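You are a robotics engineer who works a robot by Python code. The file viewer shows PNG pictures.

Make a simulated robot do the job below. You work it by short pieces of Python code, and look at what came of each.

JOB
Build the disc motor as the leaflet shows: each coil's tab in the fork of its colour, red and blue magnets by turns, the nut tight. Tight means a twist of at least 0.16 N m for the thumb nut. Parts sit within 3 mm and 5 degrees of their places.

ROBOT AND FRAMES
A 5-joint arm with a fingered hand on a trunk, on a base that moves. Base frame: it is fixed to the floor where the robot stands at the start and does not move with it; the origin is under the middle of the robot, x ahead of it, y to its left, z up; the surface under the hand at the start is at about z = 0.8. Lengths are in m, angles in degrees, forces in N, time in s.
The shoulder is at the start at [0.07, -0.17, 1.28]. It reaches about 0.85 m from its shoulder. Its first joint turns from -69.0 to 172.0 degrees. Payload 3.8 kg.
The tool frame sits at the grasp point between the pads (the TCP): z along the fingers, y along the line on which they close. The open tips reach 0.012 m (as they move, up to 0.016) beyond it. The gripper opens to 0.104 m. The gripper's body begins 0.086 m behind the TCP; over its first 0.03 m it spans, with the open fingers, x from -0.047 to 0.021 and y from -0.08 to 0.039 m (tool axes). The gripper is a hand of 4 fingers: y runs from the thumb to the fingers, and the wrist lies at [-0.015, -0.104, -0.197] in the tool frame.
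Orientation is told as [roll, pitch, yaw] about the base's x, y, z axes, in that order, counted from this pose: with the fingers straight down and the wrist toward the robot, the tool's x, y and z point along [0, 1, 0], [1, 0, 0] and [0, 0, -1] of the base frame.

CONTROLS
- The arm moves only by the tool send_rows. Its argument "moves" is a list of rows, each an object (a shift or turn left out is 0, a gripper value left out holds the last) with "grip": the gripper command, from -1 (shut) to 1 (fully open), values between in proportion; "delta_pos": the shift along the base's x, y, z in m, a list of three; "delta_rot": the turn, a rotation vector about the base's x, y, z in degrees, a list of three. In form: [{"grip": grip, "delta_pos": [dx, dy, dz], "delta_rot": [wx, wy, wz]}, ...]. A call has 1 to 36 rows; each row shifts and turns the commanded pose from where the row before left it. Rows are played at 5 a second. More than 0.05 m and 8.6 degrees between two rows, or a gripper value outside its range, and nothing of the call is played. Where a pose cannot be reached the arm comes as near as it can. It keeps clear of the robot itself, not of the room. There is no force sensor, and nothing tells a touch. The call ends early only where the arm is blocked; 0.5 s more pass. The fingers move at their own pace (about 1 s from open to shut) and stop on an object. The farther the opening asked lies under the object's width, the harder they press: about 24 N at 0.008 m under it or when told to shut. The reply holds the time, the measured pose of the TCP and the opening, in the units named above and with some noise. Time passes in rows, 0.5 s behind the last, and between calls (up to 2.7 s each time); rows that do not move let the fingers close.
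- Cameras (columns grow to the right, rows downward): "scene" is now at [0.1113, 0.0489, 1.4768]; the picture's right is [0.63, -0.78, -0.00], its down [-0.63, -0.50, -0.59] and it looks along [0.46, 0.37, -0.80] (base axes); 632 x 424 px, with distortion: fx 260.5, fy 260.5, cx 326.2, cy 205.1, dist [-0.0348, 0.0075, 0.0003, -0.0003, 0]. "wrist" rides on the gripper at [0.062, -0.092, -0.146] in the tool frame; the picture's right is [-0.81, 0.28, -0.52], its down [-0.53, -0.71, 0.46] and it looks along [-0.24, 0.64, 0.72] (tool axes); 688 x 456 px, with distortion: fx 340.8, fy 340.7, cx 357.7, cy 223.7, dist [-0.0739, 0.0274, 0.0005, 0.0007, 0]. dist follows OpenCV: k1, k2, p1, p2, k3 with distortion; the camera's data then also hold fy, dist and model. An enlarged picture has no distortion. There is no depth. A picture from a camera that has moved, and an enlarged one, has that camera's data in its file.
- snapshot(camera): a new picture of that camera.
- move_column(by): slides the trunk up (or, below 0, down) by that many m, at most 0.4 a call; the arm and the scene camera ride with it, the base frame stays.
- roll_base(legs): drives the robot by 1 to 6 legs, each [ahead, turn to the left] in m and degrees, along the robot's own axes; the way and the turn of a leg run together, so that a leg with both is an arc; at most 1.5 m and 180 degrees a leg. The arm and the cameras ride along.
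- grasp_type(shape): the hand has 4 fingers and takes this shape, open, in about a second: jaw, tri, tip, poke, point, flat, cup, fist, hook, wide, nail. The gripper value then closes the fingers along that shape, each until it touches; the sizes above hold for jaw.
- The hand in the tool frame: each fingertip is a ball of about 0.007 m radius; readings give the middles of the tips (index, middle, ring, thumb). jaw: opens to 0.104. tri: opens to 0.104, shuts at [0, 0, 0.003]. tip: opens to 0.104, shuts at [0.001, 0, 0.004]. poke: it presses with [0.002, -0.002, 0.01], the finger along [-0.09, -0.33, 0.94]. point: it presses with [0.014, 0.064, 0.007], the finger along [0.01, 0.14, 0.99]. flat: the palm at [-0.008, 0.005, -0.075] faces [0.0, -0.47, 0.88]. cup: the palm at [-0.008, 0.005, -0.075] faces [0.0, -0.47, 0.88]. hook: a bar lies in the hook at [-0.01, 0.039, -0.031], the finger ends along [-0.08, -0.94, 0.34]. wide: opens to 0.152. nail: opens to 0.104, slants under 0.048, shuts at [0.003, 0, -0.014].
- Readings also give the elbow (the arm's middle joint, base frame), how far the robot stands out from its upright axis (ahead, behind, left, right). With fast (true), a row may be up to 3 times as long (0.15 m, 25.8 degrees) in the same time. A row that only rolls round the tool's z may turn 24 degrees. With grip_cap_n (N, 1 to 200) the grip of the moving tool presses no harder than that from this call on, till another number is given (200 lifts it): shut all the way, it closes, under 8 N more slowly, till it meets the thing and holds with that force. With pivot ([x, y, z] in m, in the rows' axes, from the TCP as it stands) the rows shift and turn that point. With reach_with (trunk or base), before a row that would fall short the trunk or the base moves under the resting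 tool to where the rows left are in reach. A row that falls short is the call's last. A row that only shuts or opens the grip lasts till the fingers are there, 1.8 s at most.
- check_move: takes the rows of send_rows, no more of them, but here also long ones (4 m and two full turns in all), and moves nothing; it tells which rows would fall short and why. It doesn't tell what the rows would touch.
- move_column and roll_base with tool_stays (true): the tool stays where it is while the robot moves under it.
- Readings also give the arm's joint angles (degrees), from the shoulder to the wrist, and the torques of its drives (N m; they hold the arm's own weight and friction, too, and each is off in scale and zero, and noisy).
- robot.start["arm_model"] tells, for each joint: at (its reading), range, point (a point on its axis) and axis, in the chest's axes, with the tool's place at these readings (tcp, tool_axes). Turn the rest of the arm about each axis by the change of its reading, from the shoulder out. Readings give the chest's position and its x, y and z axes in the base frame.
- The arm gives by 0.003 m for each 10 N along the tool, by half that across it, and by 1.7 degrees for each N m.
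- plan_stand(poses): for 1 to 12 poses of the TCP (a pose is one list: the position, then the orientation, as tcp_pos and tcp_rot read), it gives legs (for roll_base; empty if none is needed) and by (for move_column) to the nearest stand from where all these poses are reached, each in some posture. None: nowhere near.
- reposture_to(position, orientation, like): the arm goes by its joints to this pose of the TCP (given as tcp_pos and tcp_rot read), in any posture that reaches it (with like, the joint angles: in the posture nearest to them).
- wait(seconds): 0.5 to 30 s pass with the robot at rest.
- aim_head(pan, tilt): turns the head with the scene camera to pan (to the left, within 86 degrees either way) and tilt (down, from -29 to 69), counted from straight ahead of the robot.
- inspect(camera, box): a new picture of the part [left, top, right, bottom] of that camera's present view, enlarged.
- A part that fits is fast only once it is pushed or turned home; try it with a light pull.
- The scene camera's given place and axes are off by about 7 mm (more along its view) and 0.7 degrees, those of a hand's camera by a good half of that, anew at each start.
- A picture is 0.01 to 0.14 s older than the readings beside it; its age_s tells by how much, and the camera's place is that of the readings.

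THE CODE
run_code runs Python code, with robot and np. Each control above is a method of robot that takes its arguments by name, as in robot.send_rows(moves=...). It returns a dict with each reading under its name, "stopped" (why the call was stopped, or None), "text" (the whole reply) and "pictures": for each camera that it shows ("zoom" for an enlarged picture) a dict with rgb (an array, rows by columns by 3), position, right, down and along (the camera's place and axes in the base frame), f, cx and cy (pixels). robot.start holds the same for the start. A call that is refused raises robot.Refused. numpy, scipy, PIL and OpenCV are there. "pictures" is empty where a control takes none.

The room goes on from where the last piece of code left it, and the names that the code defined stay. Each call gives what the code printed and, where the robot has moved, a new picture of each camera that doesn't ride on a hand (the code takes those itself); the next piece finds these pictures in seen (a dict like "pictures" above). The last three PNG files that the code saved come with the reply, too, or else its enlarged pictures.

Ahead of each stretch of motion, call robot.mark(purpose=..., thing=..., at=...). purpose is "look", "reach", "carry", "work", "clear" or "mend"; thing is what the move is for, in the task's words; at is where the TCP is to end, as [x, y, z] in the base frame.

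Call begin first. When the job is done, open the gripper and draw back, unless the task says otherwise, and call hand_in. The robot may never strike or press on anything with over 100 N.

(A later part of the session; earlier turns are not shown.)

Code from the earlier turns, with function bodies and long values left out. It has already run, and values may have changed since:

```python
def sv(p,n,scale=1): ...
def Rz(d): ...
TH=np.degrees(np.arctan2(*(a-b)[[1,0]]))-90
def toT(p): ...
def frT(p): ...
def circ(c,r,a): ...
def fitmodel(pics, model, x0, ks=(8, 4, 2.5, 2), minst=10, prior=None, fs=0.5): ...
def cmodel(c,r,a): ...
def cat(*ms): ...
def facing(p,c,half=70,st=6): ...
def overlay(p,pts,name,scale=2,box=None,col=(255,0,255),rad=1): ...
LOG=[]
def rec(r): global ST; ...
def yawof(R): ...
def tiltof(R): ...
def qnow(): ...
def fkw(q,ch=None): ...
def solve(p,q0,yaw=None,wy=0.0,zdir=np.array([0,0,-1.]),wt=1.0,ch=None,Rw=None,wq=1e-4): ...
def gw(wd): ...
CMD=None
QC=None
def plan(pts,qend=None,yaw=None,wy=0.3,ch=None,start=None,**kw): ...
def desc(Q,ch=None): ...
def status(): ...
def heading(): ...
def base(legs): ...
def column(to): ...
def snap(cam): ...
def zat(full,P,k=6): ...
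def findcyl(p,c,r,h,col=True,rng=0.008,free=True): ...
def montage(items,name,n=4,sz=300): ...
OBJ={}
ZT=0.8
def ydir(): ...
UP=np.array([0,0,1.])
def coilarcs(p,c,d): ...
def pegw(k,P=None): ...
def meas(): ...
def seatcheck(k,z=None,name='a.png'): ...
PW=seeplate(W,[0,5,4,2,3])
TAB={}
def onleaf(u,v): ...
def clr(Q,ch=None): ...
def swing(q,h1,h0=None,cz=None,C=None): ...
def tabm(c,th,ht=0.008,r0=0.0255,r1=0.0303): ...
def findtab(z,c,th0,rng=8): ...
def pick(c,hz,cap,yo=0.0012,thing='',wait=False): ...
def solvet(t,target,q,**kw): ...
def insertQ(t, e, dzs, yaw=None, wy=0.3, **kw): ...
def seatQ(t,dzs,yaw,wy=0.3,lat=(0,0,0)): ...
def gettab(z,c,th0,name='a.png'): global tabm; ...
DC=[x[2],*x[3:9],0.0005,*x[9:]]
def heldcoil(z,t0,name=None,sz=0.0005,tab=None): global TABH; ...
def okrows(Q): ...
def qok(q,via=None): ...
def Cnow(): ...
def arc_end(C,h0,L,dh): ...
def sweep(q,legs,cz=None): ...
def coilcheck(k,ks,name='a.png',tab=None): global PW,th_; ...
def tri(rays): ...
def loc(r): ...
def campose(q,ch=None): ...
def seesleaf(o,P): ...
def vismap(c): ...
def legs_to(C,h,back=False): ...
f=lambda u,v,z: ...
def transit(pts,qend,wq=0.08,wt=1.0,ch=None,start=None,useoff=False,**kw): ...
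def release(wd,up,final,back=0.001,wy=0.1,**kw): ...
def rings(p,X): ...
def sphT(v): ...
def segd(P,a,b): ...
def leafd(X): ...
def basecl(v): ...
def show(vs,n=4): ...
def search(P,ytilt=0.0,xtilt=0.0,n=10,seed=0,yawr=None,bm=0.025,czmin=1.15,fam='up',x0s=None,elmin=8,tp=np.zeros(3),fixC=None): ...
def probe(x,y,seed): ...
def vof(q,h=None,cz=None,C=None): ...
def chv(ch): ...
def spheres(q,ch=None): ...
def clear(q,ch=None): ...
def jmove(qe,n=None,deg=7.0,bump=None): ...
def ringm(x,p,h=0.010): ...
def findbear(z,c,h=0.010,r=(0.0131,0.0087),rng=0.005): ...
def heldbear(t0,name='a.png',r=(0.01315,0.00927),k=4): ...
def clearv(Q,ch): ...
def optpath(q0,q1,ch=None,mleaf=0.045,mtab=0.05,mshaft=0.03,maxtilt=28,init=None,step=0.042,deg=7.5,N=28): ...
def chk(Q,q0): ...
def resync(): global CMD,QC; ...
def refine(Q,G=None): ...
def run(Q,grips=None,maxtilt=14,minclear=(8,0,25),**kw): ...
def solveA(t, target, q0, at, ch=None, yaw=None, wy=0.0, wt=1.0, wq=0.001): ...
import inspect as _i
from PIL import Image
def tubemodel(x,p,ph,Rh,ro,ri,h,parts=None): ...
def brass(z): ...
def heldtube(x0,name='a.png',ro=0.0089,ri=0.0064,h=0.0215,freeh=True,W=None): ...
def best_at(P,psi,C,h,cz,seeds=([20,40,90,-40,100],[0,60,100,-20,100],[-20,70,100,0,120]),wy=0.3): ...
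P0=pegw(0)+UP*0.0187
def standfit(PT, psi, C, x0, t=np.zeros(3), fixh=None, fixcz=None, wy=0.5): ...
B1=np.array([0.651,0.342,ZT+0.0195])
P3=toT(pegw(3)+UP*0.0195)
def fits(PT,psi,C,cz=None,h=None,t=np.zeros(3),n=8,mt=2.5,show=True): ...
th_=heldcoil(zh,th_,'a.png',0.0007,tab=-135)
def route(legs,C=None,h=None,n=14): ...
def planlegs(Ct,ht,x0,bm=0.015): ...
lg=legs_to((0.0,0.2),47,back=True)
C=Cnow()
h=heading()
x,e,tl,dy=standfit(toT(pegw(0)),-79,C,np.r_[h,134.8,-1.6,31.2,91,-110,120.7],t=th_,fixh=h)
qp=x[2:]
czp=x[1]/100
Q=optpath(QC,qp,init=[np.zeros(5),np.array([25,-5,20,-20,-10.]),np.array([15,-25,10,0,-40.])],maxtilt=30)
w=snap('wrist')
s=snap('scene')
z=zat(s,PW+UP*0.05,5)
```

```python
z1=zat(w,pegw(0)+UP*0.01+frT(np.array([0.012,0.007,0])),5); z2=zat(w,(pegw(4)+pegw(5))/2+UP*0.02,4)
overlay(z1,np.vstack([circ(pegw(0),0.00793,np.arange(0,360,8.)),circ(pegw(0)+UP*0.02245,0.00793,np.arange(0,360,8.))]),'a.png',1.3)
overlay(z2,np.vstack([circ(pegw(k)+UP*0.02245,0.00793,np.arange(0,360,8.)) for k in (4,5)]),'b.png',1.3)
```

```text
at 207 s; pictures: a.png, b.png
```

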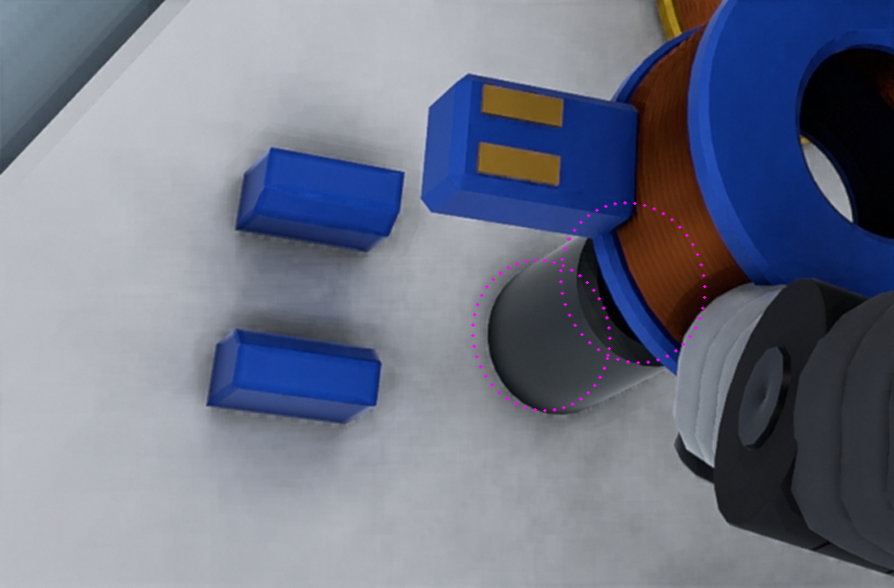

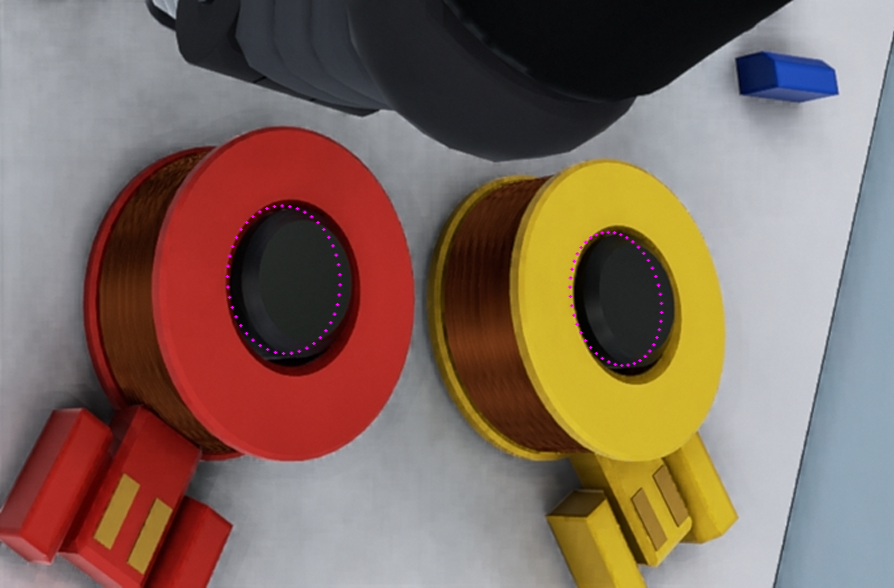

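```python
def seeplate2(W,bases=(),tops=(),name=None,k=4.5,sz=0.001):
    pics=[]
    for j in bases:
        z=zat(W,pegw(j)+UP*0.005,k); z['it']=('b',j); pics.append(z)
    for j in tops:
        z=zat(W,pegw(j)+UP*0.02,k); z['it']=('t',j); pics.append(z)
    def m(x,p):
        t,j=p['it']; cc=pegw(j,x[:3])
        if t=='b': return cmodel(cc,0.00793,facing(p,cc,75,5))
        return cmodel(cc+UP*0.02245,0.00793,facing(p,cc,70,7)+180)
    x,info=fitmodel(pics,m,PW,ks=(16,8,4,2),prior=lambda x:np.array([(x[2]-0.812)/sz]))
    print('plate',toT(x).round(4),info)
    if name: montage([(p,m(x,p)[0]) for p in pics],name,3,400)
    return x
PW=seeplate2(w,[0],[4,5],'b.png')
ph,Rh=meas(); zh=zat(w,ph-UP*0.012+Rh[:,0]*0.008,3.5)
th_=heldcoil(zh,th_,'a.png',0.0007,tab=30)
e=ph+Rh@th_-pegw(0); print('coil - peg mm',(toT(e)*1e3).round(2),'yaw',yawof(Rh)-TH)
```

```text
plate [0.5062 0.1031 0.817 ] {'med': 0.27, 'n': 70, 'inl': 0.67}
tab 30.4 tool [-0.73 -2.12 18.77] tilt(table axes) [1.57 1.23] {'med': 0.22, 'n': 138, 'inl': 0.91}
coil - peg mm [ 0.07 -0.23 45.58] yaw -78.97570476593238
at 207 s; pictures: b.png, a.png
```

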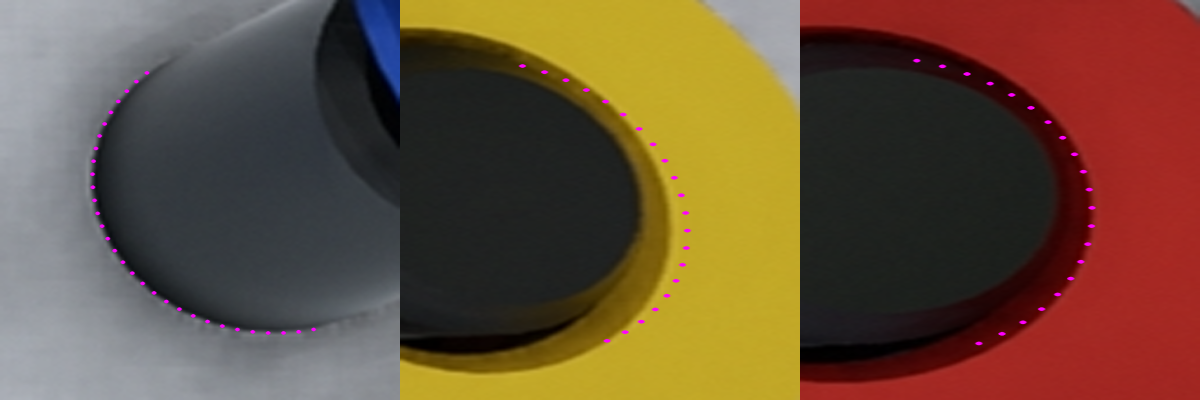

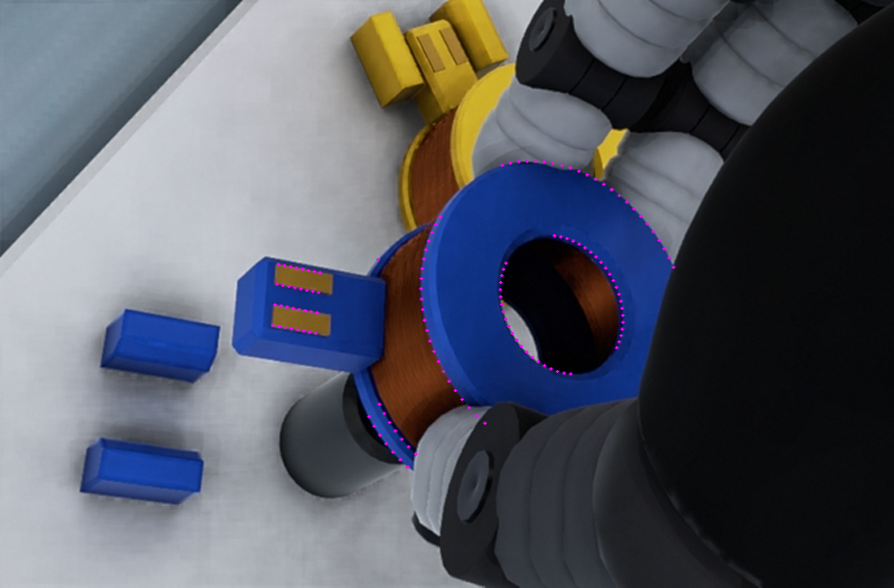

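```python
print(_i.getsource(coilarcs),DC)
PW[2]=0.812
def seeplate3(W,bases=(),coils=(),name=None,k=4.5,sz=0.001,P0_=None):
    pics=[]; P_=PW if P0_ is None else P0_
    for j in bases:
        z=zat(W,pegw(j,P_)+UP*0.005,k); z['it']=('b',j); pics.append(z)
    for j in coils:
        z=zat(W,pegw(j,P_)+UP*0.012,k); z['it']=('c',j); pics.append(z)
    def m(x,p):
        t,j=p['it']; cc=pegw(j,x[:3])
        if t=='b': return cmodel(cc,0.00793,facing(p,cc,75,2.5))
        A,B=coilarcs(p,cc,DC); return A[::2]+cc,B[::2]+cc
    x,info=fitmodel(pics,m,P_,ks=(14,8,4,2),prior=lambda x:np.array([(x[2]-0.812)/sz]))
    print('plate',toT(x).round(4),info)
    if name: montage([(p,m(x,p)[0]) for p in pics],name,3,400)
    return x
PW=seeplate3(w,[0],[4,5],'b.png')
e=ph+Rh@th_-pegw(0); print('coil - peg mm',(toT(e)*1e3).round(2),'yaw',yawof(Rh)-TH)
```

```text
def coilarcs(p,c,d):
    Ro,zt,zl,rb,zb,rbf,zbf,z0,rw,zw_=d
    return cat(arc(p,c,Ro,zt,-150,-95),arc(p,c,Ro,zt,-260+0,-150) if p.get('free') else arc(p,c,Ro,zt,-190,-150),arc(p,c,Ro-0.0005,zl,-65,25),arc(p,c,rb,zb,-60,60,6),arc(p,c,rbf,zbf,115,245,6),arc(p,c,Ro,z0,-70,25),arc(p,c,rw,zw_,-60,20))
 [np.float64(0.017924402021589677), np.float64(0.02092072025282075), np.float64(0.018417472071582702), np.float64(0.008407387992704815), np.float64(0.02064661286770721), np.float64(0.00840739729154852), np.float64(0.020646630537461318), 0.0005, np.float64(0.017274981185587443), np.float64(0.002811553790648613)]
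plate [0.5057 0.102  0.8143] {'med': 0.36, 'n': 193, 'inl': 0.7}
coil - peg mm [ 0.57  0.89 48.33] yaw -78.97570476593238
at 207 s; pictures: b.png
```

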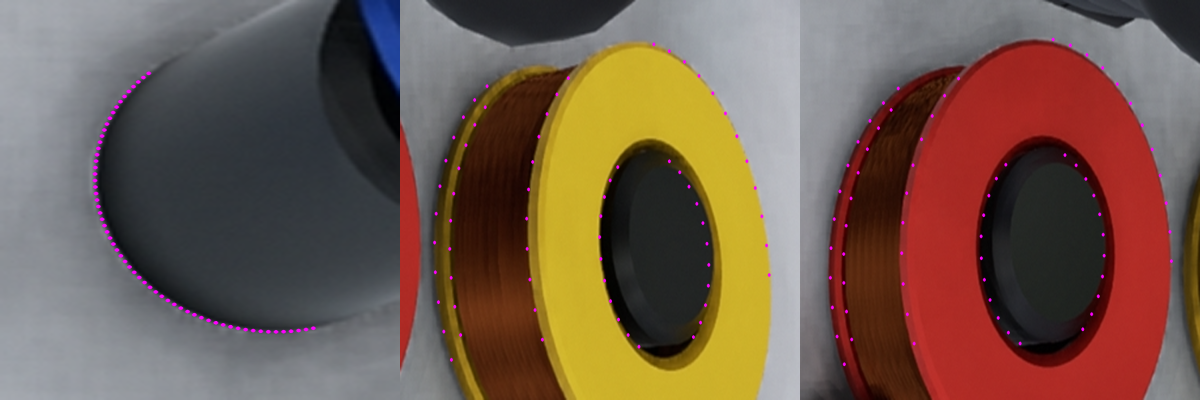

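```python
column(ST['chest position'][2]-0.0215)
def check0(k,bases,coils,tab):
    global PW,th_
    W=snap('wrist'); PW=seeplate3(W,bases,coils,'b.png',sz=0.0005); ph,Rh=meas(); zh=zat(W,ph-UP*0.012+Rh[:,0]*0.008,3.5)
    th_=heldcoil(zh,th_,'a.png',0.0007,tab=tab); e=ph+Rh@th_-pegw(k); print('coil - peg mm',(toT(e)*1e3).round(2),'yaw',yawof(Rh)-TH); return e
e=check0(0,[0],[4,5],30)
print(status())
Q=insertQ(th_,e,[0.024,0.019,0.013,0.007,0.002,-0.0008],yaw=-79.2,wy=0.3); desc(Q); print(clr(Q))
```

```text
cz [-0.0851, 0.1851, 1.3803] None t 207.9
plate [0.5046 0.1034 0.8135] {'med': 0.49, 'n': 179, 'inl': 0.63}
tab 30.3 tool [-0.74 -2.13 18.75] tilt(table axes) [1.6 1.2] {'med': 0.19, 'n': 138, 'inl': 0.91}
coil - peg mm [-0.06  1.01 27.11] yaw -79.03597813935133
t=207.9 T [0.5506 0.1285 0.8594] yaw -79.0 tilt 0.17 err mm [-0.45 -0.8  -0.88] deg [ 0.13 -0.07 -0.07] w 0.025 q [  -1.7   31.1   90.6 -109.7  120.6] cz 1.3803 tq [ 5.8   9.88  4.01 -0.18  0.1 ] stopped None
None
[0.5511 0.1283 0.8572] yaw -79.3 tilt 0.1 [  -1.7   31.    90.  -109.2  121. ]
[0.5511 0.1282 0.8521] yaw -79.7 tilt 0.3 [  -1.6   30.7   88.9 -108.3  121.3]
[0.5511 0.1281 0.8461] yaw -80.1 tilt 0.6 [  -1.3   30.3   87.6 -107.4  121.6]
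[0.5511 0.1281 0.8401] yaw -80.6 tilt 0.8 [  -1.1   30.    86.2 -106.4  121.9]
[0.5512 0.128  0.8351] yaw -81.0 tilt 1.0 [  -0.8   29.7   85.1 -105.5  122.2]
[0.5512 0.128  0.8323] yaw -81.2 tilt 1.1 [  -0.7   29.5   84.4 -105.1  122.4]
[68.  2. 49.]
at 208 s; pictures: scene, b.png, a.png
```

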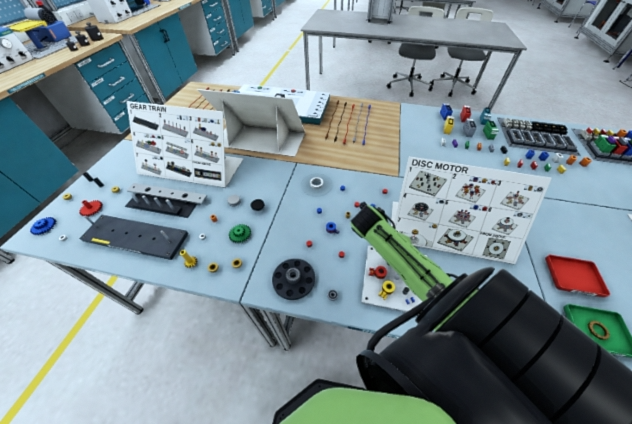

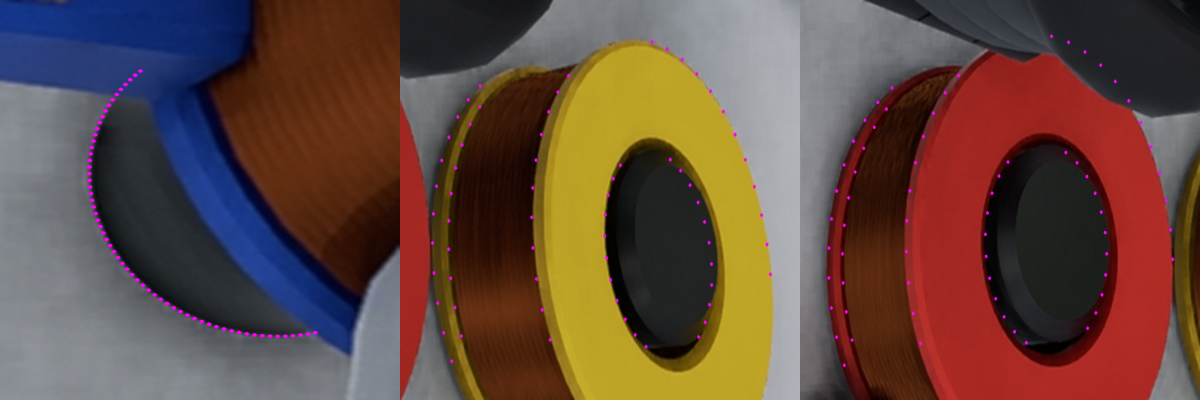

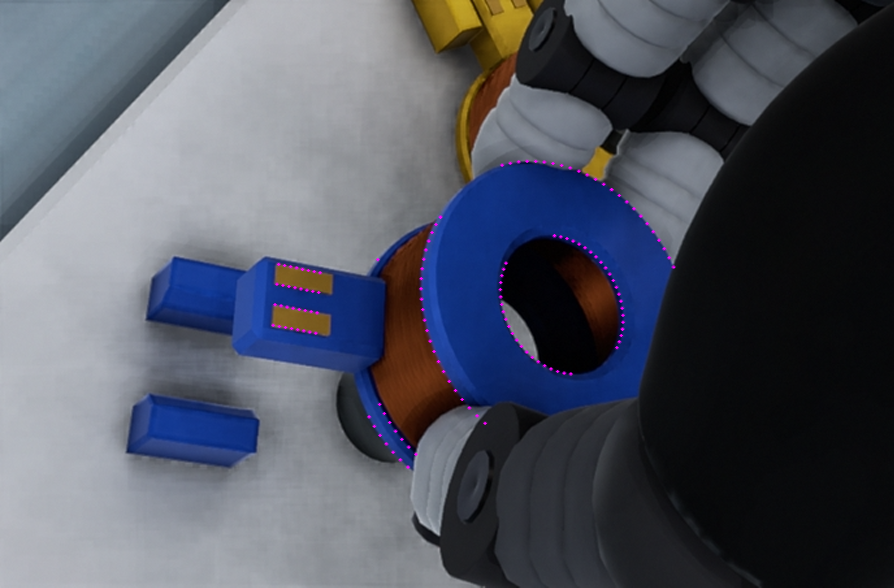

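```python
robot.mark(purpose="work",thing="blue coil",at=[float(x) for x in pegw(0)+UP*0.0187])
Q=insertQ(th_,e,[0.0255,0.022,0.018,0.014],yaw=-79.0,wy=0.7); desc(Q)
run(Q,minclear=(30,-5,20))
W=snap('wrist'); ph,Rh=meas(); PW=seeplate3(W,[],[4,5],None,sz=0.0005); zh=zat(W,ph-UP*0.012+Rh[:,0]*0.008,3.5)
th_=heldcoil(zh,th_,'a.png',0.0007,tab=30); e=ph+Rh@th_-pegw(0); print('coil - peg mm',(toT(e)*1e3).round(2),'yaw',yawof(Rh)-TH,ST['fingertips'])
```

```text
[0.5511 0.1283 0.8587] yaw -79.0 tilt 0.1 [  -1.9   31.1   90.4 -109.3  120.8]
[0.5511 0.1283 0.8552] yaw -79.0 tilt 0.2 [  -1.8   30.9   89.8 -108.6  120.8]
[0.5512 0.1282 0.8511] yaw -79.1 tilt 0.4 [  -1.8   30.7   89.  -107.9  120.9]
[0.5512 0.1281 0.8471] yaw -79.2 tilt 0.7 [  -1.7   30.5   88.2 -107.1  120.9]
t=209.0 T [0.5521 0.1271 0.8473] yaw -79.1 tilt 0.71 err mm [ 0.85 -1.11  0.23] deg [0.07 0.   0.06] w 0.0251 q [  -1.7   30.6   88.2 -107.1  120.8] cz 1.3803 tq [ 6.28  9.39  4.43 -0.27  0.11] stopped None
plate [0.5063 0.1039 0.8149] {'med': 0.27, 'n': 120, 'inl': 0.78}
tab 30.2 tool [-0.81 -2.17 18.74] tilt(table axes) [2.17 1.54] {'med': 0.17, 'n': 137, 'inl': 0.9}
coil - peg mm [-0.43 -0.82 13.72] yaw -79.09445465677868 [[0.0079, 0.0181, 0.0032], [-0.009, 0.0177, 0.004], [-0.0246, -0.0042, -0.0664], [0.0001, -0.0217, 0.0033]]
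at 209 s; pictures: scene, a.png
```

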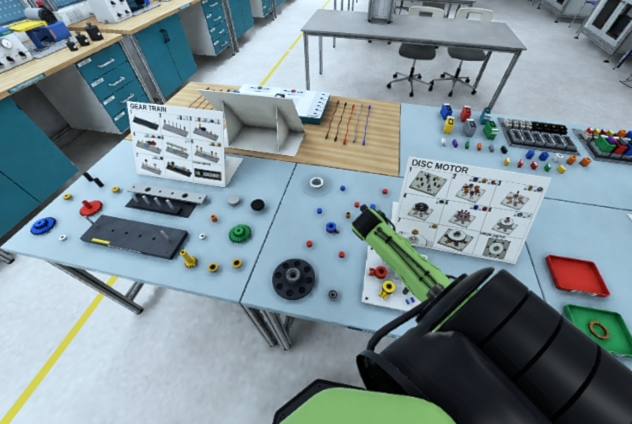

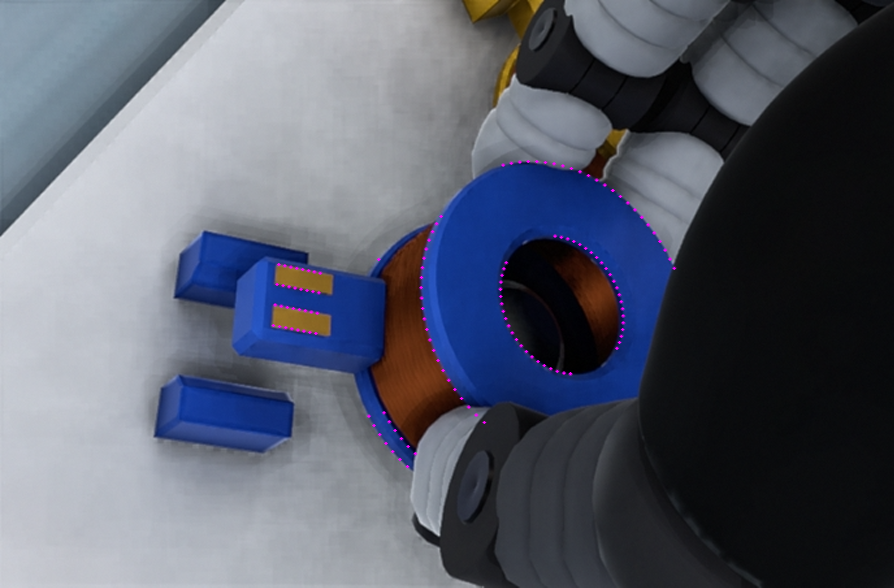

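```python
column(ST['chest position'][2]-0.015); print(status())
W=snap('wrist'); ph,Rh=meas(); PW=seeplate3(W,[],[4,5],None,sz=0.0005); zh=zat(W,ph-UP*0.012+Rh[:,0]*0.008,3.5)
th_=heldcoil(zh,th_,'a.png',0.0007,tab=30); e=ph+Rh@th_-pegw(0); print('coil - peg mm',(toT(e)*1e3).round(2),'yaw',yawof(Rh)-TH,ST['fingertips'])
```

```text
cz [-0.087, 0.1842, 1.3654] None t 209.7
t=209.7 T [0.5512 0.1269 0.8377] yaw -79.1 tilt 0.35 err mm [ 0.14 -0.42  0.41] deg [ 0.08 -0.12 -0.13] w 0.0257 q [  -1.6   30.8   88.7 -107.8  120.6] cz 1.3654 tq [2.9  8.36 2.16 0.26 0.04] stopped None
None
plate [0.5056 0.1036 0.8152] {'med': 0.35, 'n': 115, 'inl': 0.77}
tab 29.2 tool [-0.91 -2.33 18.61] tilt(table axes) [0.98 2.3 ] {'med': 0.21, 'n': 136, 'inl': 0.85}
coil - peg mm [-0.65 -0.64  3.88] yaw -79.0901351921654 [[0.0079, 0.0181, 0.0032], [-0.0088, 0.0165, 0.003], [-0.0246, -0.0042, -0.0664], [0.0011, -0.0231, 0.0025]]
at 210 s; pictures: scene, a.png
```

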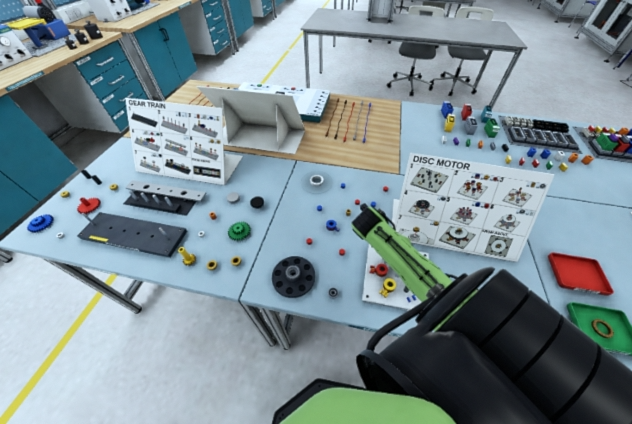

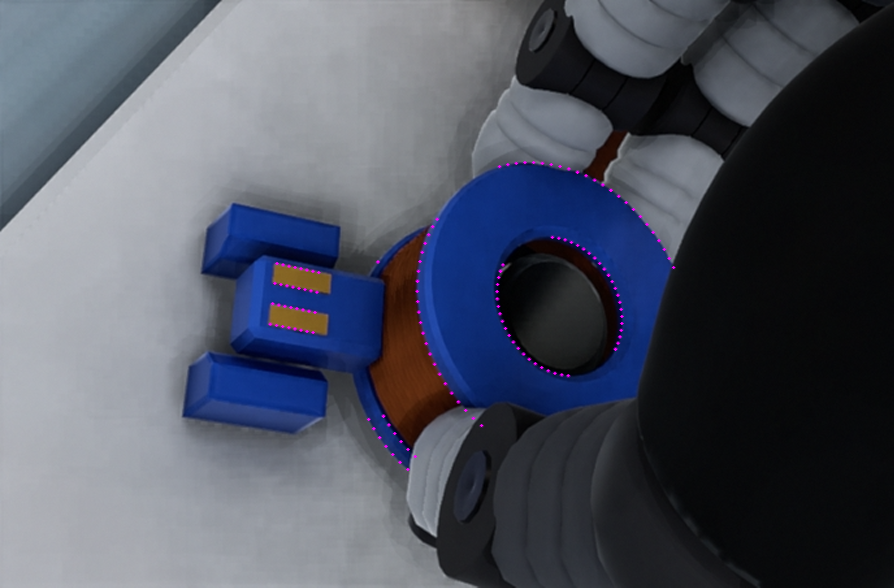

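```python
s=snap('scene'); z=zat(s,PW+UP*0.05,6); sv(z,'b.png')
z=zat(W,pegw(0)+UP*0.005+frT(np.array([0.022,0.013,0])),6); sv(z,'a.png')
z=zat(W,pegw(1)+UP*0.02,6); sv(z,'c.png')
q=qnow(); 
def Jt(q,t):
    p0,R0=fkw(q); J=[]
    for j in range(5):
        d=np.zeros(5); d[j]=1e-3; p1,R1=fkw(q+d); J.append(toT((p1+R1@t)-(p0+R0@t))/np.radians(1e-3))
    return np.array(J)
dt=np.array([2.9,8.36,2.16,0.26,0.04])-np.mean([[6.28,9.39,4.43,-0.27,0.11],[5.8,9.88,4.01,-0.18,0.1]],0); print(dt)
for nm,t in [('coil',[0,-0.002,0.018]),('middle',[-0.009,0.03,0.0]),('shaft',[-0.046,0.016,-0.064]),('tab',[0.026,-0.011,0.018])]:
    J=Jt(q,np.array(t)); wg=1/np.array([.4,.4,.3,.1,.05]); F,*_=np.linalg.lstsq(-J*wg[:,None],dt*wg,rcond=None); print(nm,(-J[:,2]).round(3),'F',F.round(1),'res',((-J@F-dt)*wg).round(1))
```

```text
[-3.14  -1.275 -2.06   0.485 -0.065]
coil [-0.256 -0.284 -0.2    0.042 -0.009] F [-1.5  1.7 10. ] res [ 1.2 -0.8 -0.9 -0.6  1.1]
middle [-0.23  -0.304 -0.177  0.064 -0.004] F [-1.3  2.8  9.5] res [ 0.9 -0.3 -0.8 -0.2  1.1]
shaft [-0.208 -0.272 -0.159  0.083  0.018] F [-0.7  4.2  8.6] res [ 0.4  1.2 -0.5 -0.2  2.4]
tab [-0.283 -0.291 -0.222  0.019 -0.024] F [-2.7  1.3 10.4] res [ 1.7 -0.5 -1.3 -0.5  0.1]
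at 210 s; pictures: b.png, a.png, c.png
```

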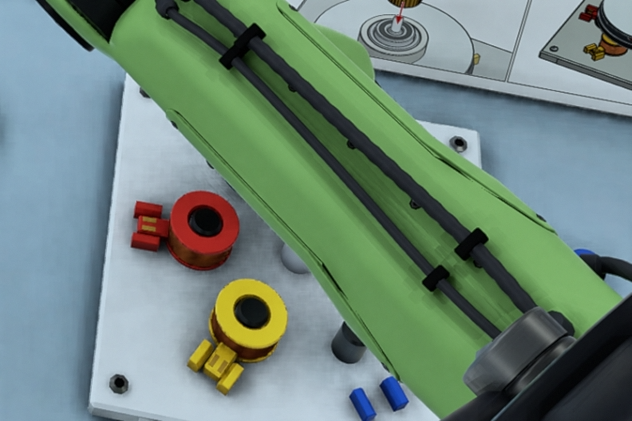

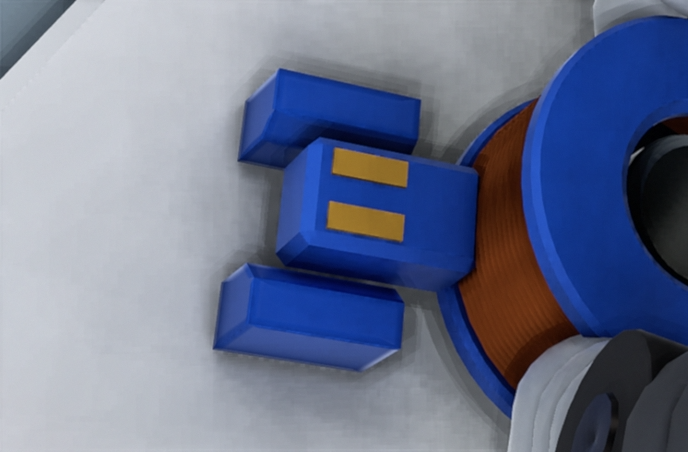

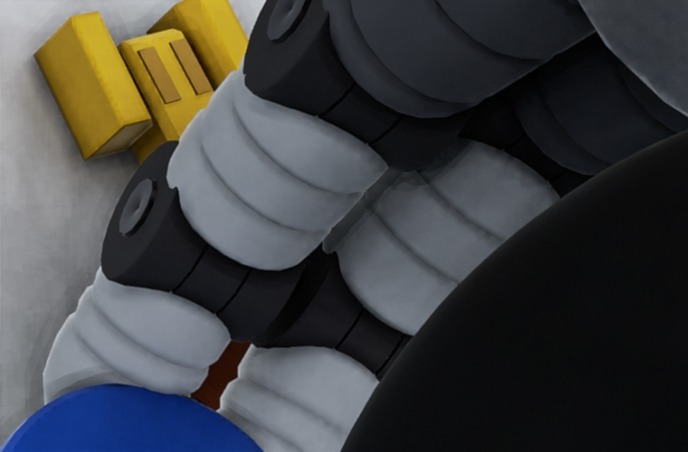

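```python
robot.mark(purpose="clear",thing="blue coil",at=[float(x) for x in np.array(ST['tcp_pos'])+UP*0.003])
# CMD was resynced to the loaded pose; the arm's aim lies about 5 mm under it
print(robot.check_move(moves=[{'delta_pos':[0,0,0.004]}])['text'][:400])
y=ydir()
r=rec(robot.send_rows(moves=[{'delta_pos':[0,0,0.003]},{'delta_pos':[float(v) for v in (-y*0.0015+UP*0.002)],'grip':gw(0.036)},{'grip':gw(0.036)}])); resync(); print(status()); print(ST['fingertips'])
W=snap('wrist'); ph,Rh=meas(); PW=seeplate3(W,[],[4,5],None,sz=0.0005); zh=zat(W,ph-UP*0.012+Rh[:,0]*0.008,3.5); sv(zh,'a.png')
```

```text
every row is in reach
fingertips at the last pose, as now bent (base frame): [[0.466, 0.335, 0.832], [0.452, 0.326, 0.833], [0.427, 0.333, 0.902], [0.437, 0.364, 0.833]]
t=210.8 T [0.5515 0.1289 0.8376] yaw -79.1 tilt 0.54 err mm [ 0.26  1.12 -1.33] deg [ 0.07 -0.02 -0.04] w 0.0349 q [  -1.6   30.7   89.1 -108.1  120.7] cz 1.3667 tq [ 5.71  9.15  3.66 -0.21  0.14] stopped None
None
[[0.0083, 0.0231, 0.0037], [-0.0095, 0.0197, 0.0023], [-0.0246, -0.0042, -0.0664], [0.0, -0.0286, 0.0034]]
plate [0.5062 0.1045 0.8148] {'med': 0.31, 'n': 104, 'inl': 0.78}
at 211 s; pictures: scene, a.png
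```

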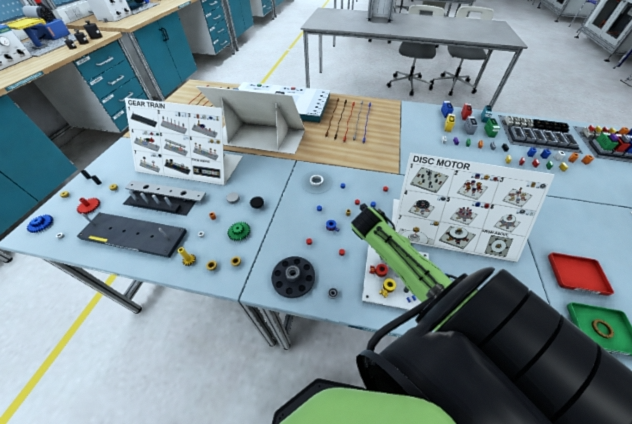

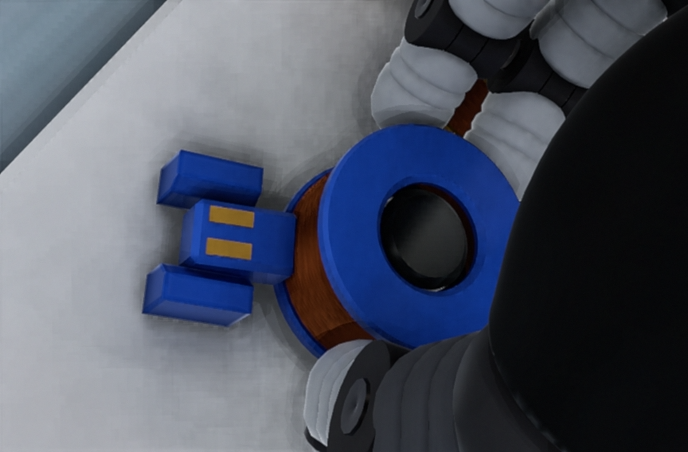

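```python
robot.mark(purpose="clear",thing="blue coil",at=[float(x) for x in np.array(ST['tcp_pos'])+UP*0.03])
p=CMD[0].copy(); Q=[];q=QC
for dz in (0.002,0.005,0.009,0.015,0.023,0.029):
    q=solve(p+UP*dz,q,yaw=yawof(CMD[1]),wy=0.3); Q.append(q)
run(Q,[gw(0.036)]*6,minclear=(30,-5,20)); print(ST['fingertips'])
W=snap('wrist'); ph,Rh=meas(); PW=seeplate3(W,[],[4,5],None,sz=0.0005); zh=zat(W,pegw(0)+UP*0.012,4)
def seated(W,k,name='a.png',kk=4,tab=None):
    z=zat(W,pegw(k)+UP*0.012+Rz(TH+30-60*k)@[0.008,0,0],kk); c=pegw(k)
    def m(x,p):
        A,B=cat(coilarcs(p,c,DC),tabm(np.zeros(3),x[1]*1000,0.0072,0.0245,0.031)); return A+c+UP*x[0],B+c+UP*x[0]
    x,info=fitmodel(z,m,[0,(30-60*k)/1000],ks=(12,8,4,2)); print('coil',k,'height over seat %.1f mm tab %.1f'%(x[0]*1e3,x[1]*1000),info)
    overlay(z,m(x,z)[0],name,1.3)
seated(W,0)
```

```text
t=212.5 T [0.5519 0.1295 0.8653] yaw -78.3 tilt 0.88 err mm [ 0.76  0.89 -2.07] deg [ 0.31 -0.35 -0.54] w 0.0379 q [  -2.1   32.2   94.6 -113.   120.2] cz 1.3664 tq [ 6.12  8.86  4.08 -0.23  0.06] stopped None
[[0.008, 0.025, 0.0042], [-0.0086, 0.0255, 0.0044], [-0.0255, -0.0064, -0.0561], [0.0, -0.027, 0.0024]]
plate [0.5062 0.104  0.8144] {'med': 0.33, 'n': 127, 'inl': 0.74}
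coil 0 height over seat 0.1 mm tab 30.9 {'med': 0.6, 'n': 142, 'inl': 0.6}
at 212 s; pictures: scene, a.png
```

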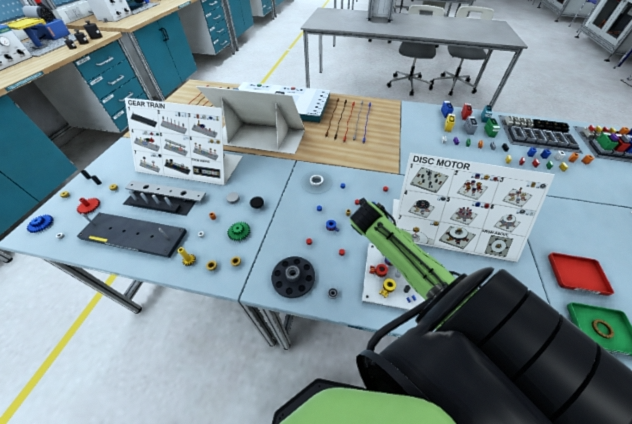

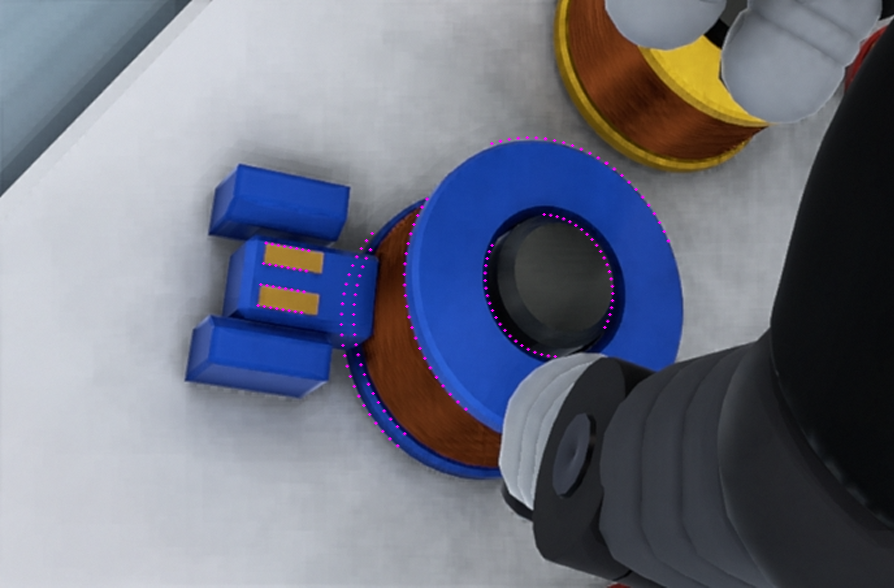

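```python
print([ (round(l['clock']),l['fingertips'][2],round(l['gripper_width'],3)) for l in LOG[-30::3] if 'fingertips' in l])
cb1=OBJ['blue1']; print(cb1)
cb1=frT(np.array([0.651,0.342,ZT]))
qpre=solve(cb1+UP*0.065,[13.8,21.4,76.6,-60,36.2]); qg=solve(cb1+UP*0.0205,qpre); print(qpre.round(1),yawof(fkw(qg)[1])-TH)
Q=optpath(QC,qpre,mtab=0.055,maxtilt=12)
desc(Q)
robot.mark(purpose="reach",thing="blue coil",at=[float(x) for x in cb1+UP*0.0205])
run(Q,[gw(0.036+0.022*min(1,max(0,i-2)/6)) for i in range(len(Q))],minclear=(30,5,30))
w=snap('wrist'); Image.fromarray(w['rgb']).save('w.png')
z=zat(w,cb1+UP*0.01,4)
cb1,r_,h_,info=findcyl(z,cb1,0.018,0.0208); print(toT(cb1),r_,h_,{k:v for k,v in info.items() if k!='pts'})
tb=gettab(z,cb1,-109)
```

```text
[(138, [-0.0249, -0.0067, -0.055], 0.042), (143, [-0.0256, -0.0047, -0.0656], 0.023), (156, [-0.025, -0.0079, -0.0541], 0.039), (161, [-0.0255, -0.0064, -0.0547], 0.032), (167, [-0.0243, -0.0045, -0.0659], 0.009), (175, [-0.0249, -0.0068, -0.0575], 0.032), (185, [-0.0251, -0.0067, -0.0564], 0.059), (191, [-0.0246, -0.0042, -0.0664], 0.025), (207, [-0.0246, -0.0042, -0.0664], 0.025), (210, [-0.0246, -0.0042, -0.0664], 0.026)]
[array([0.45046466, 0.58136994, 0.80005578]), 0.0178, 0.02]
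[ 13.7  22.2  80.  -63.9  37.5] 12.505128066242008
path rows 15 leaf 49 shaft 3 table 53 tilt 7 cost 0.38
[0.5536 0.132  0.8674] yaw -76.4 tilt 0.4 [  -1.9   32.4   94.7 -112.4  118.3]
[0.5597 0.1405 0.8678] yaw -72.9 tilt 0.8 [  -1.3   32.3   94.6 -110.6  115. ]
[0.5692 0.1539 0.8686] yaw -67.2 tilt 2.4 [  -0.3   32.1   94.2 -107.7  109.8]
[0.5804 0.1705 0.8695] yaw -60.0 tilt 4.1 [   1.    31.8   93.7 -104.   103.1]
[0.5906 0.1869 0.87  ] yaw -52.7 tilt 5.4 [   2.2   31.4   93.  -100.1   96.4]
[0.6001 0.2035 0.8702] yaw -45.3 tilt 6.2 [  3.5  30.8  92.1 -96.2  89.7]
[0.609  0.2206 0.8705] yaw -37.9 tilt 6.7 [  4.7  30.1  91.1 -92.1  83. ]
[0.6176 0.2383 0.8715] yaw -30.5 tilt 6.7 [  6.   29.3  90.  -88.1  76.3]
[0.6258 0.2565 0.873 ] yaw -23.0 tilt 6.3 [  7.4  28.4  88.9 -84.   69.5]
[0.6335 0.2752 0.8744] yaw -15.7 tilt 5.4 [  8.8  27.4  87.6 -79.8  62.7]
[0.6403 0.2941 0.8746] yaw -8.4 tilt 4.2 [ 10.2  26.2  86.  -75.5  55.7]
[0.6456 0.3131 0.8723] yaw -1.2 tilt 2.8 [ 11.6  24.7  83.9 -71.   48.6]
[0.6488 0.3284 0.8688] yaw 4.6 tilt 1.4 [ 12.7  23.4  81.9 -67.2  42.7]
[0.6504 0.3381 0.8661] yaw 8.1 tilt 0.4 [ 13.4  22.5  80.6 -64.8  39. ]
[0.651  0.342  0.8651] yaw 9.5 tilt 0.0 [ 13.7  22.2  80.  -63.9  37.5]
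t=215.8 T [0.6512 0.3408 0.8639] yaw 9.4 tilt 0.24 err mm [ 0.18 -1.3  -1.12] deg [-0.03  0.24 -0.14] w 0.057 q [ 13.7  22.2  79.9 -64.1  37.6] cz 1.3664 tq [10.14  7.19  5.53  0.67  0.07] stopped None
[0.65229291 0.34229733 0.80005576] 0.017906334893241536 0.020831804637877753 {'med': 0.12, 'n': 67, 'inl': 0.99}
tab -115.19999999999997 -115.013856663462 {'med': 0.33, 'n': 9, 'inl': 0.78}
at 216 s; pictures: scene, w.png, a.png
```

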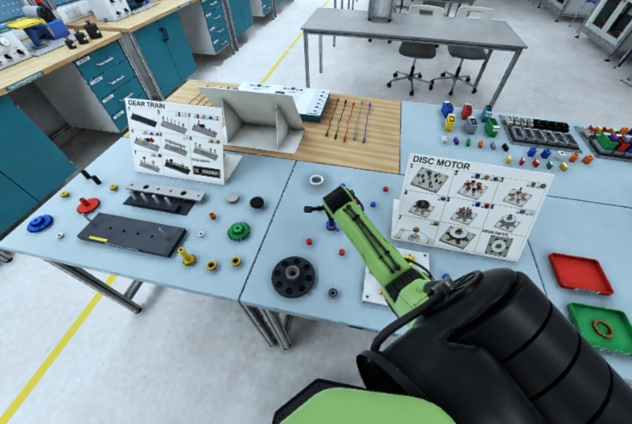

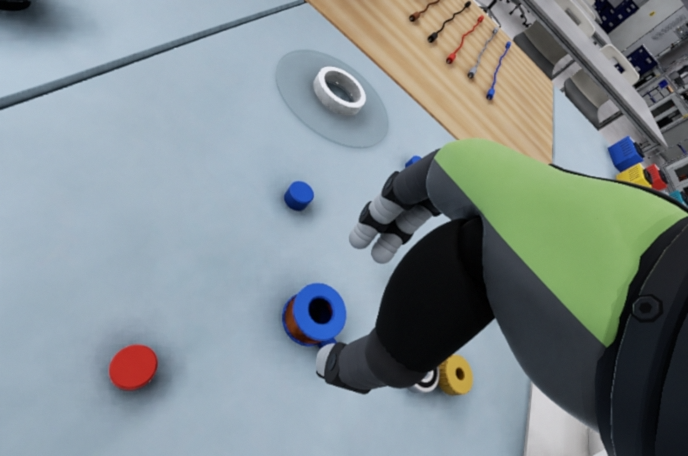

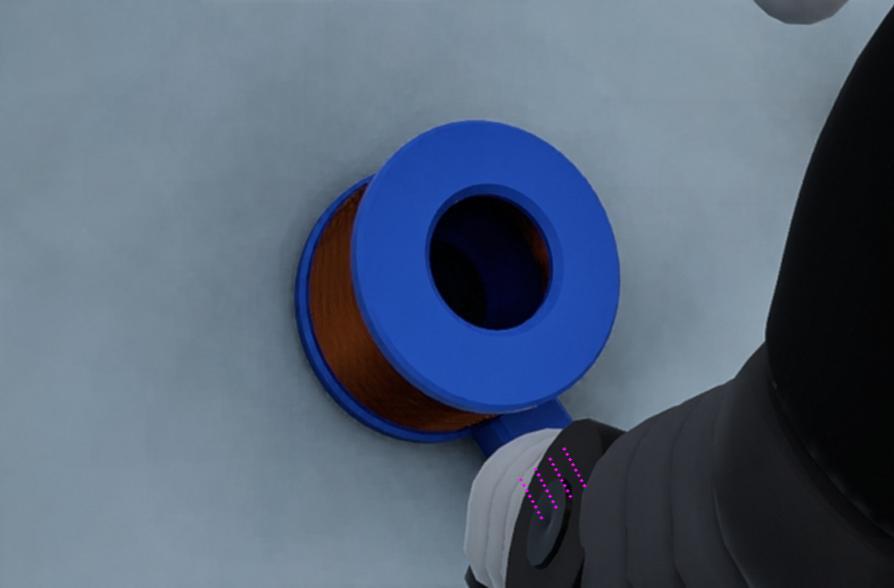

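```python
print(TAB)
s=snap('scene'); zs=zat(s,cb1+UP*0.01,6)
def tabbox(c,th,hw=0.0055,ht=0.0072,r0=0.016,r1=0.034):
    R=Rz(TH+th); pts=[]
    for l in (-hw,hw):
        for zz in (0,ht): pts+= [c+R@[r,l,zz] for r in np.linspace(r0,r1,14)]
    return np.array(pts)
overlay(z,tabbox(cb1,-109),'a.png',1.3); overlay(zs,tabbox(cb1,-109),'b.png',1.3)
```

```text
{'red1': -46.6, 'blue1': np.float64(-110.23469634074358), 'yel1': np.float64(92.4235881033135), 'red2': np.float64(11.14514511012157), 'blue2': np.float64(-132.99760792298193)}
at 216 s; pictures: a.png, b.png
```

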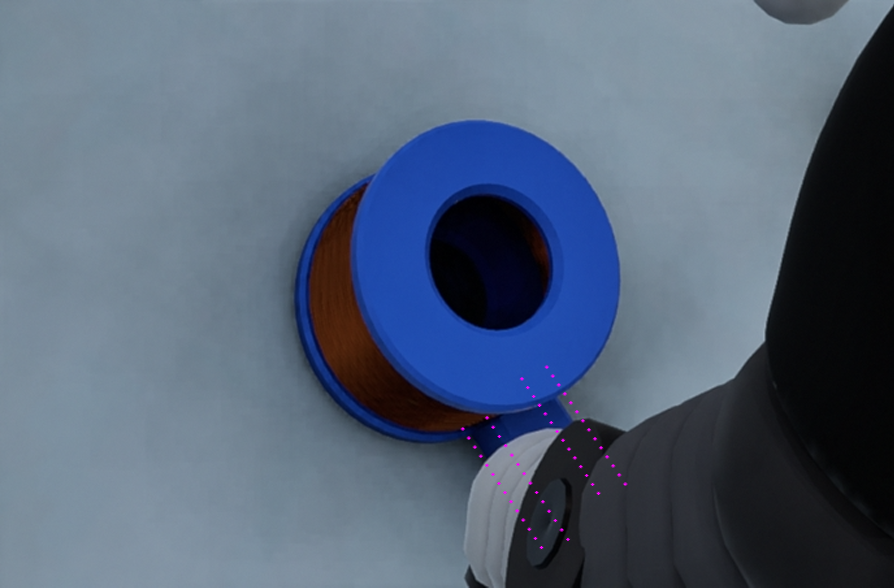

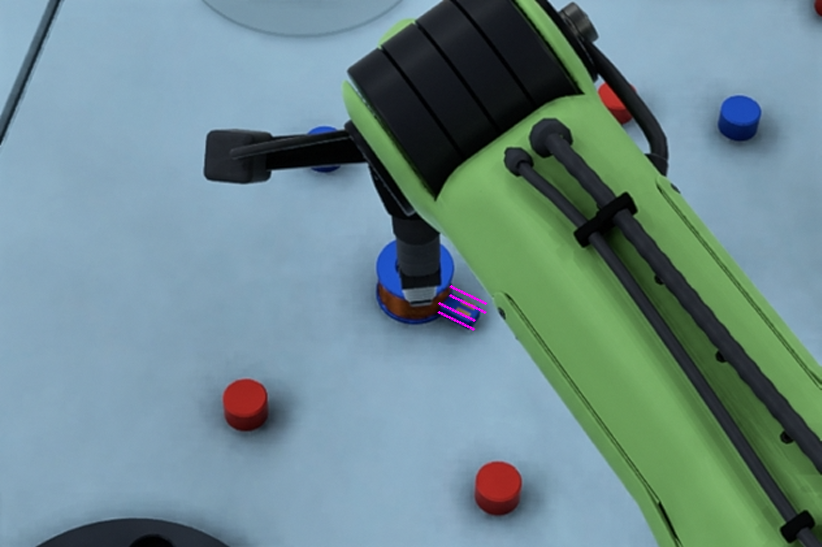

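```python
pick(cb1,0.0205,15)
w=snap('wrist'); ph,Rh=meas(); zh=zat(w,ph-UP*0.012,3.5)
th_=heldcoil(zh,np.array([0.0003,-0.0015,ph[2]-ZT]),'a.png',0.0007)
cc=ph+Rh@th_; print(toT(cc),yawof(Rh)-TH)
s=snap('scene'); zs=zat(s,cb1+UP*0.01,6); sv(zs,'b.png')
```

```text
t=217.1 T [0.6526 0.3422 0.8201] yaw 12.1 tilt 0.51 err mm [-0.65 -1.31 -1.67] deg [-0.1   0.5  -0.37] w 0.057 q [ 14.9  20.5  69.9 -54.4  34.6] cz 1.3664 tq [10.89  6.94  6.03  0.65  0.04] stopped None
t=218.8 T [0.6529 0.342  0.8201] yaw 12.1 tilt 0.48 err mm [-0.34 -1.56 -1.61] deg [-0.1   0.47 -0.38] w 0.0288 q [ 14.9  20.5  69.9 -54.4  34.6] cz 1.3664 tq [10.77  6.82  5.77  0.78  0.07] stopped None
tips [[0.0092, 0.02, 0.0037], [-0.0095, 0.0201, 0.0042], [0.0008, -0.0223, 0.0034]]
tool [ 0.31 -1.62 19.66] tilt(table axes) [-1.35  1.34] {'med': 0.13, 'n': 137, 'inl': 0.96}
[0.65113225 0.34189139 0.80047472] 12.068514812298638
at 219 s; pictures: scene, a.png, b.png
```

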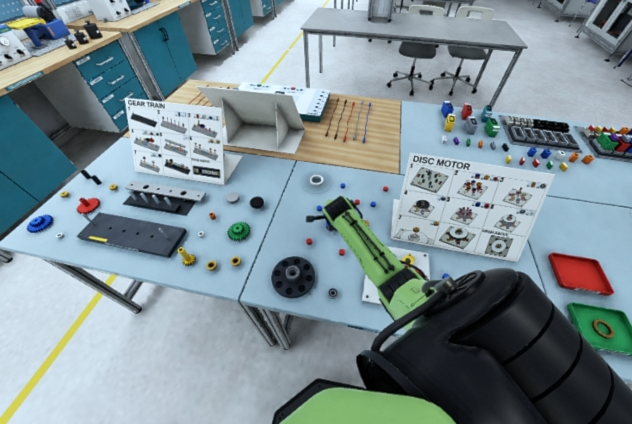

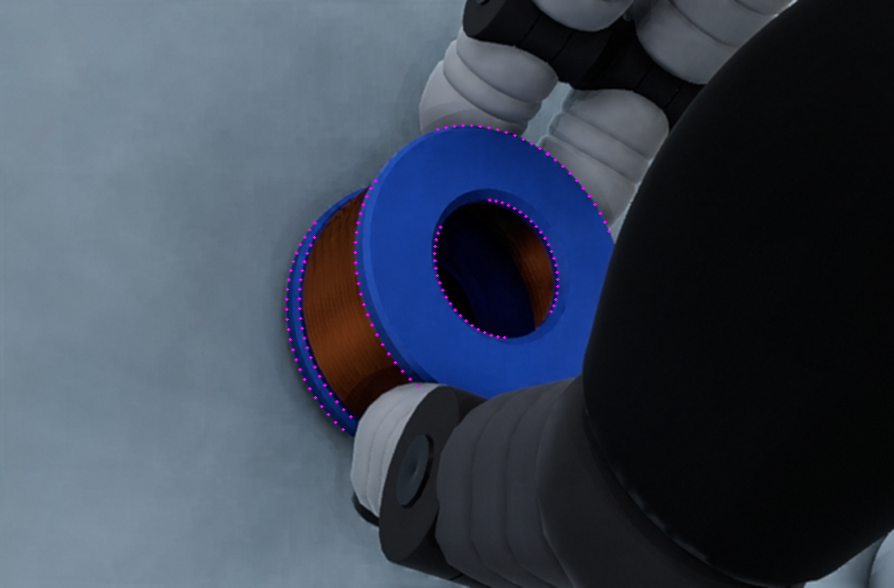

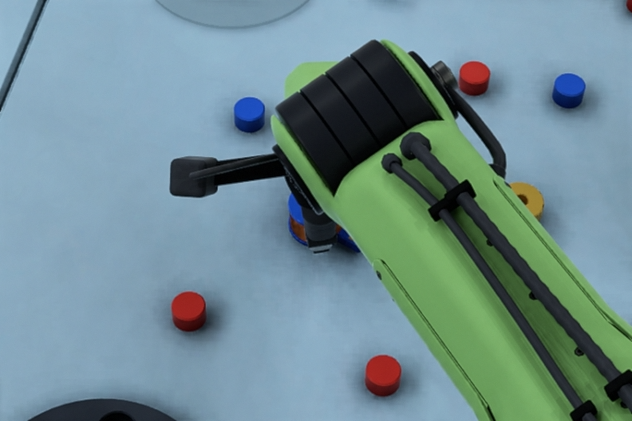

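```python
C=Cnow();h=heading()
psi=-150+121.6+2.0
x,e_,tl,dy=standfit(toT(pegw(3,np.r_[PW[:2],0.8125])),psi,C,np.r_[h,131.4,-42.6,49.8,124.8,-84.7,110.7],t=th_,fixh=h); print(x.round(2),e_,tl,dy)
qp=x[2:]; czp=x[1]/100
Q1=plan([CMD[0]+UP*0.035],acc=0.008,end=0.02,step=0.03)
Q2=optpath(Q1[-1],qp,mtab=0.065,maxtilt=10,mshaft=0.035)
cam=toT(s['position'])
def vis(q,PT,ch=None,cam=cam):
    X=spheres(q,ch); d=PT-cam; t=np.clip((X[:,:3]-cam)@d/(d@d),0,0.97); return (np.linalg.norm(cam+t[:,None]*d-X[:,:3],axis=1)-X[:,3])[3:].min()
for q in np.vstack([Q1,Q2]):
    p,R=fkw(q); tabp=toT(p+R@th_+Rz(yawof(R)-121.6)@[0.028,0,0.007]); print(q.round(0),toT(p).round(3),round(yawof(R)-TH),round(tiltof(R)),clr([q]),'vis %.0f'%(vis(q,tabp)*1e3))
p,R=fkw(QC); print('now',vis(QC,toT(p+R@th_+Rz(yawof(R)-121.6)@[0.028,0,0.007])))
```

```text
[ 46.58 131.19 -44.65  52.32 125.24 -81.87 110.68] 1.2060907457549283e-12 1.3460915043443365e-12 -5.400124791776761e-13
path rows 16 leaf 52 shaft -10 table 45 tilt 11 cost 3.77
[ 14.  21.  74. -58.  36.] [0.653 0.344 0.839] 11 0 [169. 158.  55.] vis -2
[ 14.  22.  78. -62.  37.] [0.653 0.344 0.857] 10 0 [171. 164.  73.] vis -2
[ 14.  22.  78. -63.  38.] [0.658 0.341 0.862] 9 1 [168. 165.  78.] vis -2
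[ 15.  24.  80. -64.  42.] [0.667 0.334 0.876] 5 2 [159. 166.  92.] vis -2
[ 14.  27.  83. -67.  48.] [0.679 0.315 0.895] 0 4 [139. 166. 110.] vis -1
[  7.  31.  88. -68.  55.] [0.674 0.276 0.899] -4 5 [100. 160. 112.] vis -4
[ -0.  34.  94. -67.  59.] [0.653 0.241 0.89 ] -3 6 [ 70. 144. 102.] vis -12
[ -8.  37.  99. -66.  63.] [0.625 0.213 0.881] -2 6 [ 53. 104.  94.] vis -19
[-16.  40. 106. -67.  69.] [0.591 0.191 0.88 ] -2 5 [59. 72. 92.] vis -22
[-19.  42. 111. -72.  78.] [0.575 0.187 0.894] -9 6 [ 76.  73. 107.] vis -21
[-18.  43. 113. -76.  85.] [0.577 0.188 0.909] -16 8 [ 84.  85. 122.] vis -22
[-18.  43. 115. -81.  92.] [0.579 0.186 0.921] -23 10 [ 87.  91. 134.] vis -22
[-21.  45. 118. -85. 100.] [0.567 0.167 0.924] -30 11 [ 92.  74. 137.] vis -24
[-27.  47. 120. -85. 105.] [0.54  0.139 0.912] -31 9 [105.  37. 126.] vis -26
[-34.  49. 122. -84. 108.] [0.51  0.113 0.9  ] -29 5 [124.  15. 115.] vis -26
[-40.  51. 124. -83. 109.] [0.485 0.093 0.892] -28 3 [141.   5. 107.] vis -25
[-43.  52. 125. -82. 110.] [0.469 0.082 0.888] -27 1 [152.  15. 104.] vis -24
[-45.  52. 125. -82. 111.] [0.462 0.077 0.886] -26 0 [157.  21. 103.] vis -24
now -0.0021425420591745653
at 219 s; pictures: none, as the robot has not moved
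```

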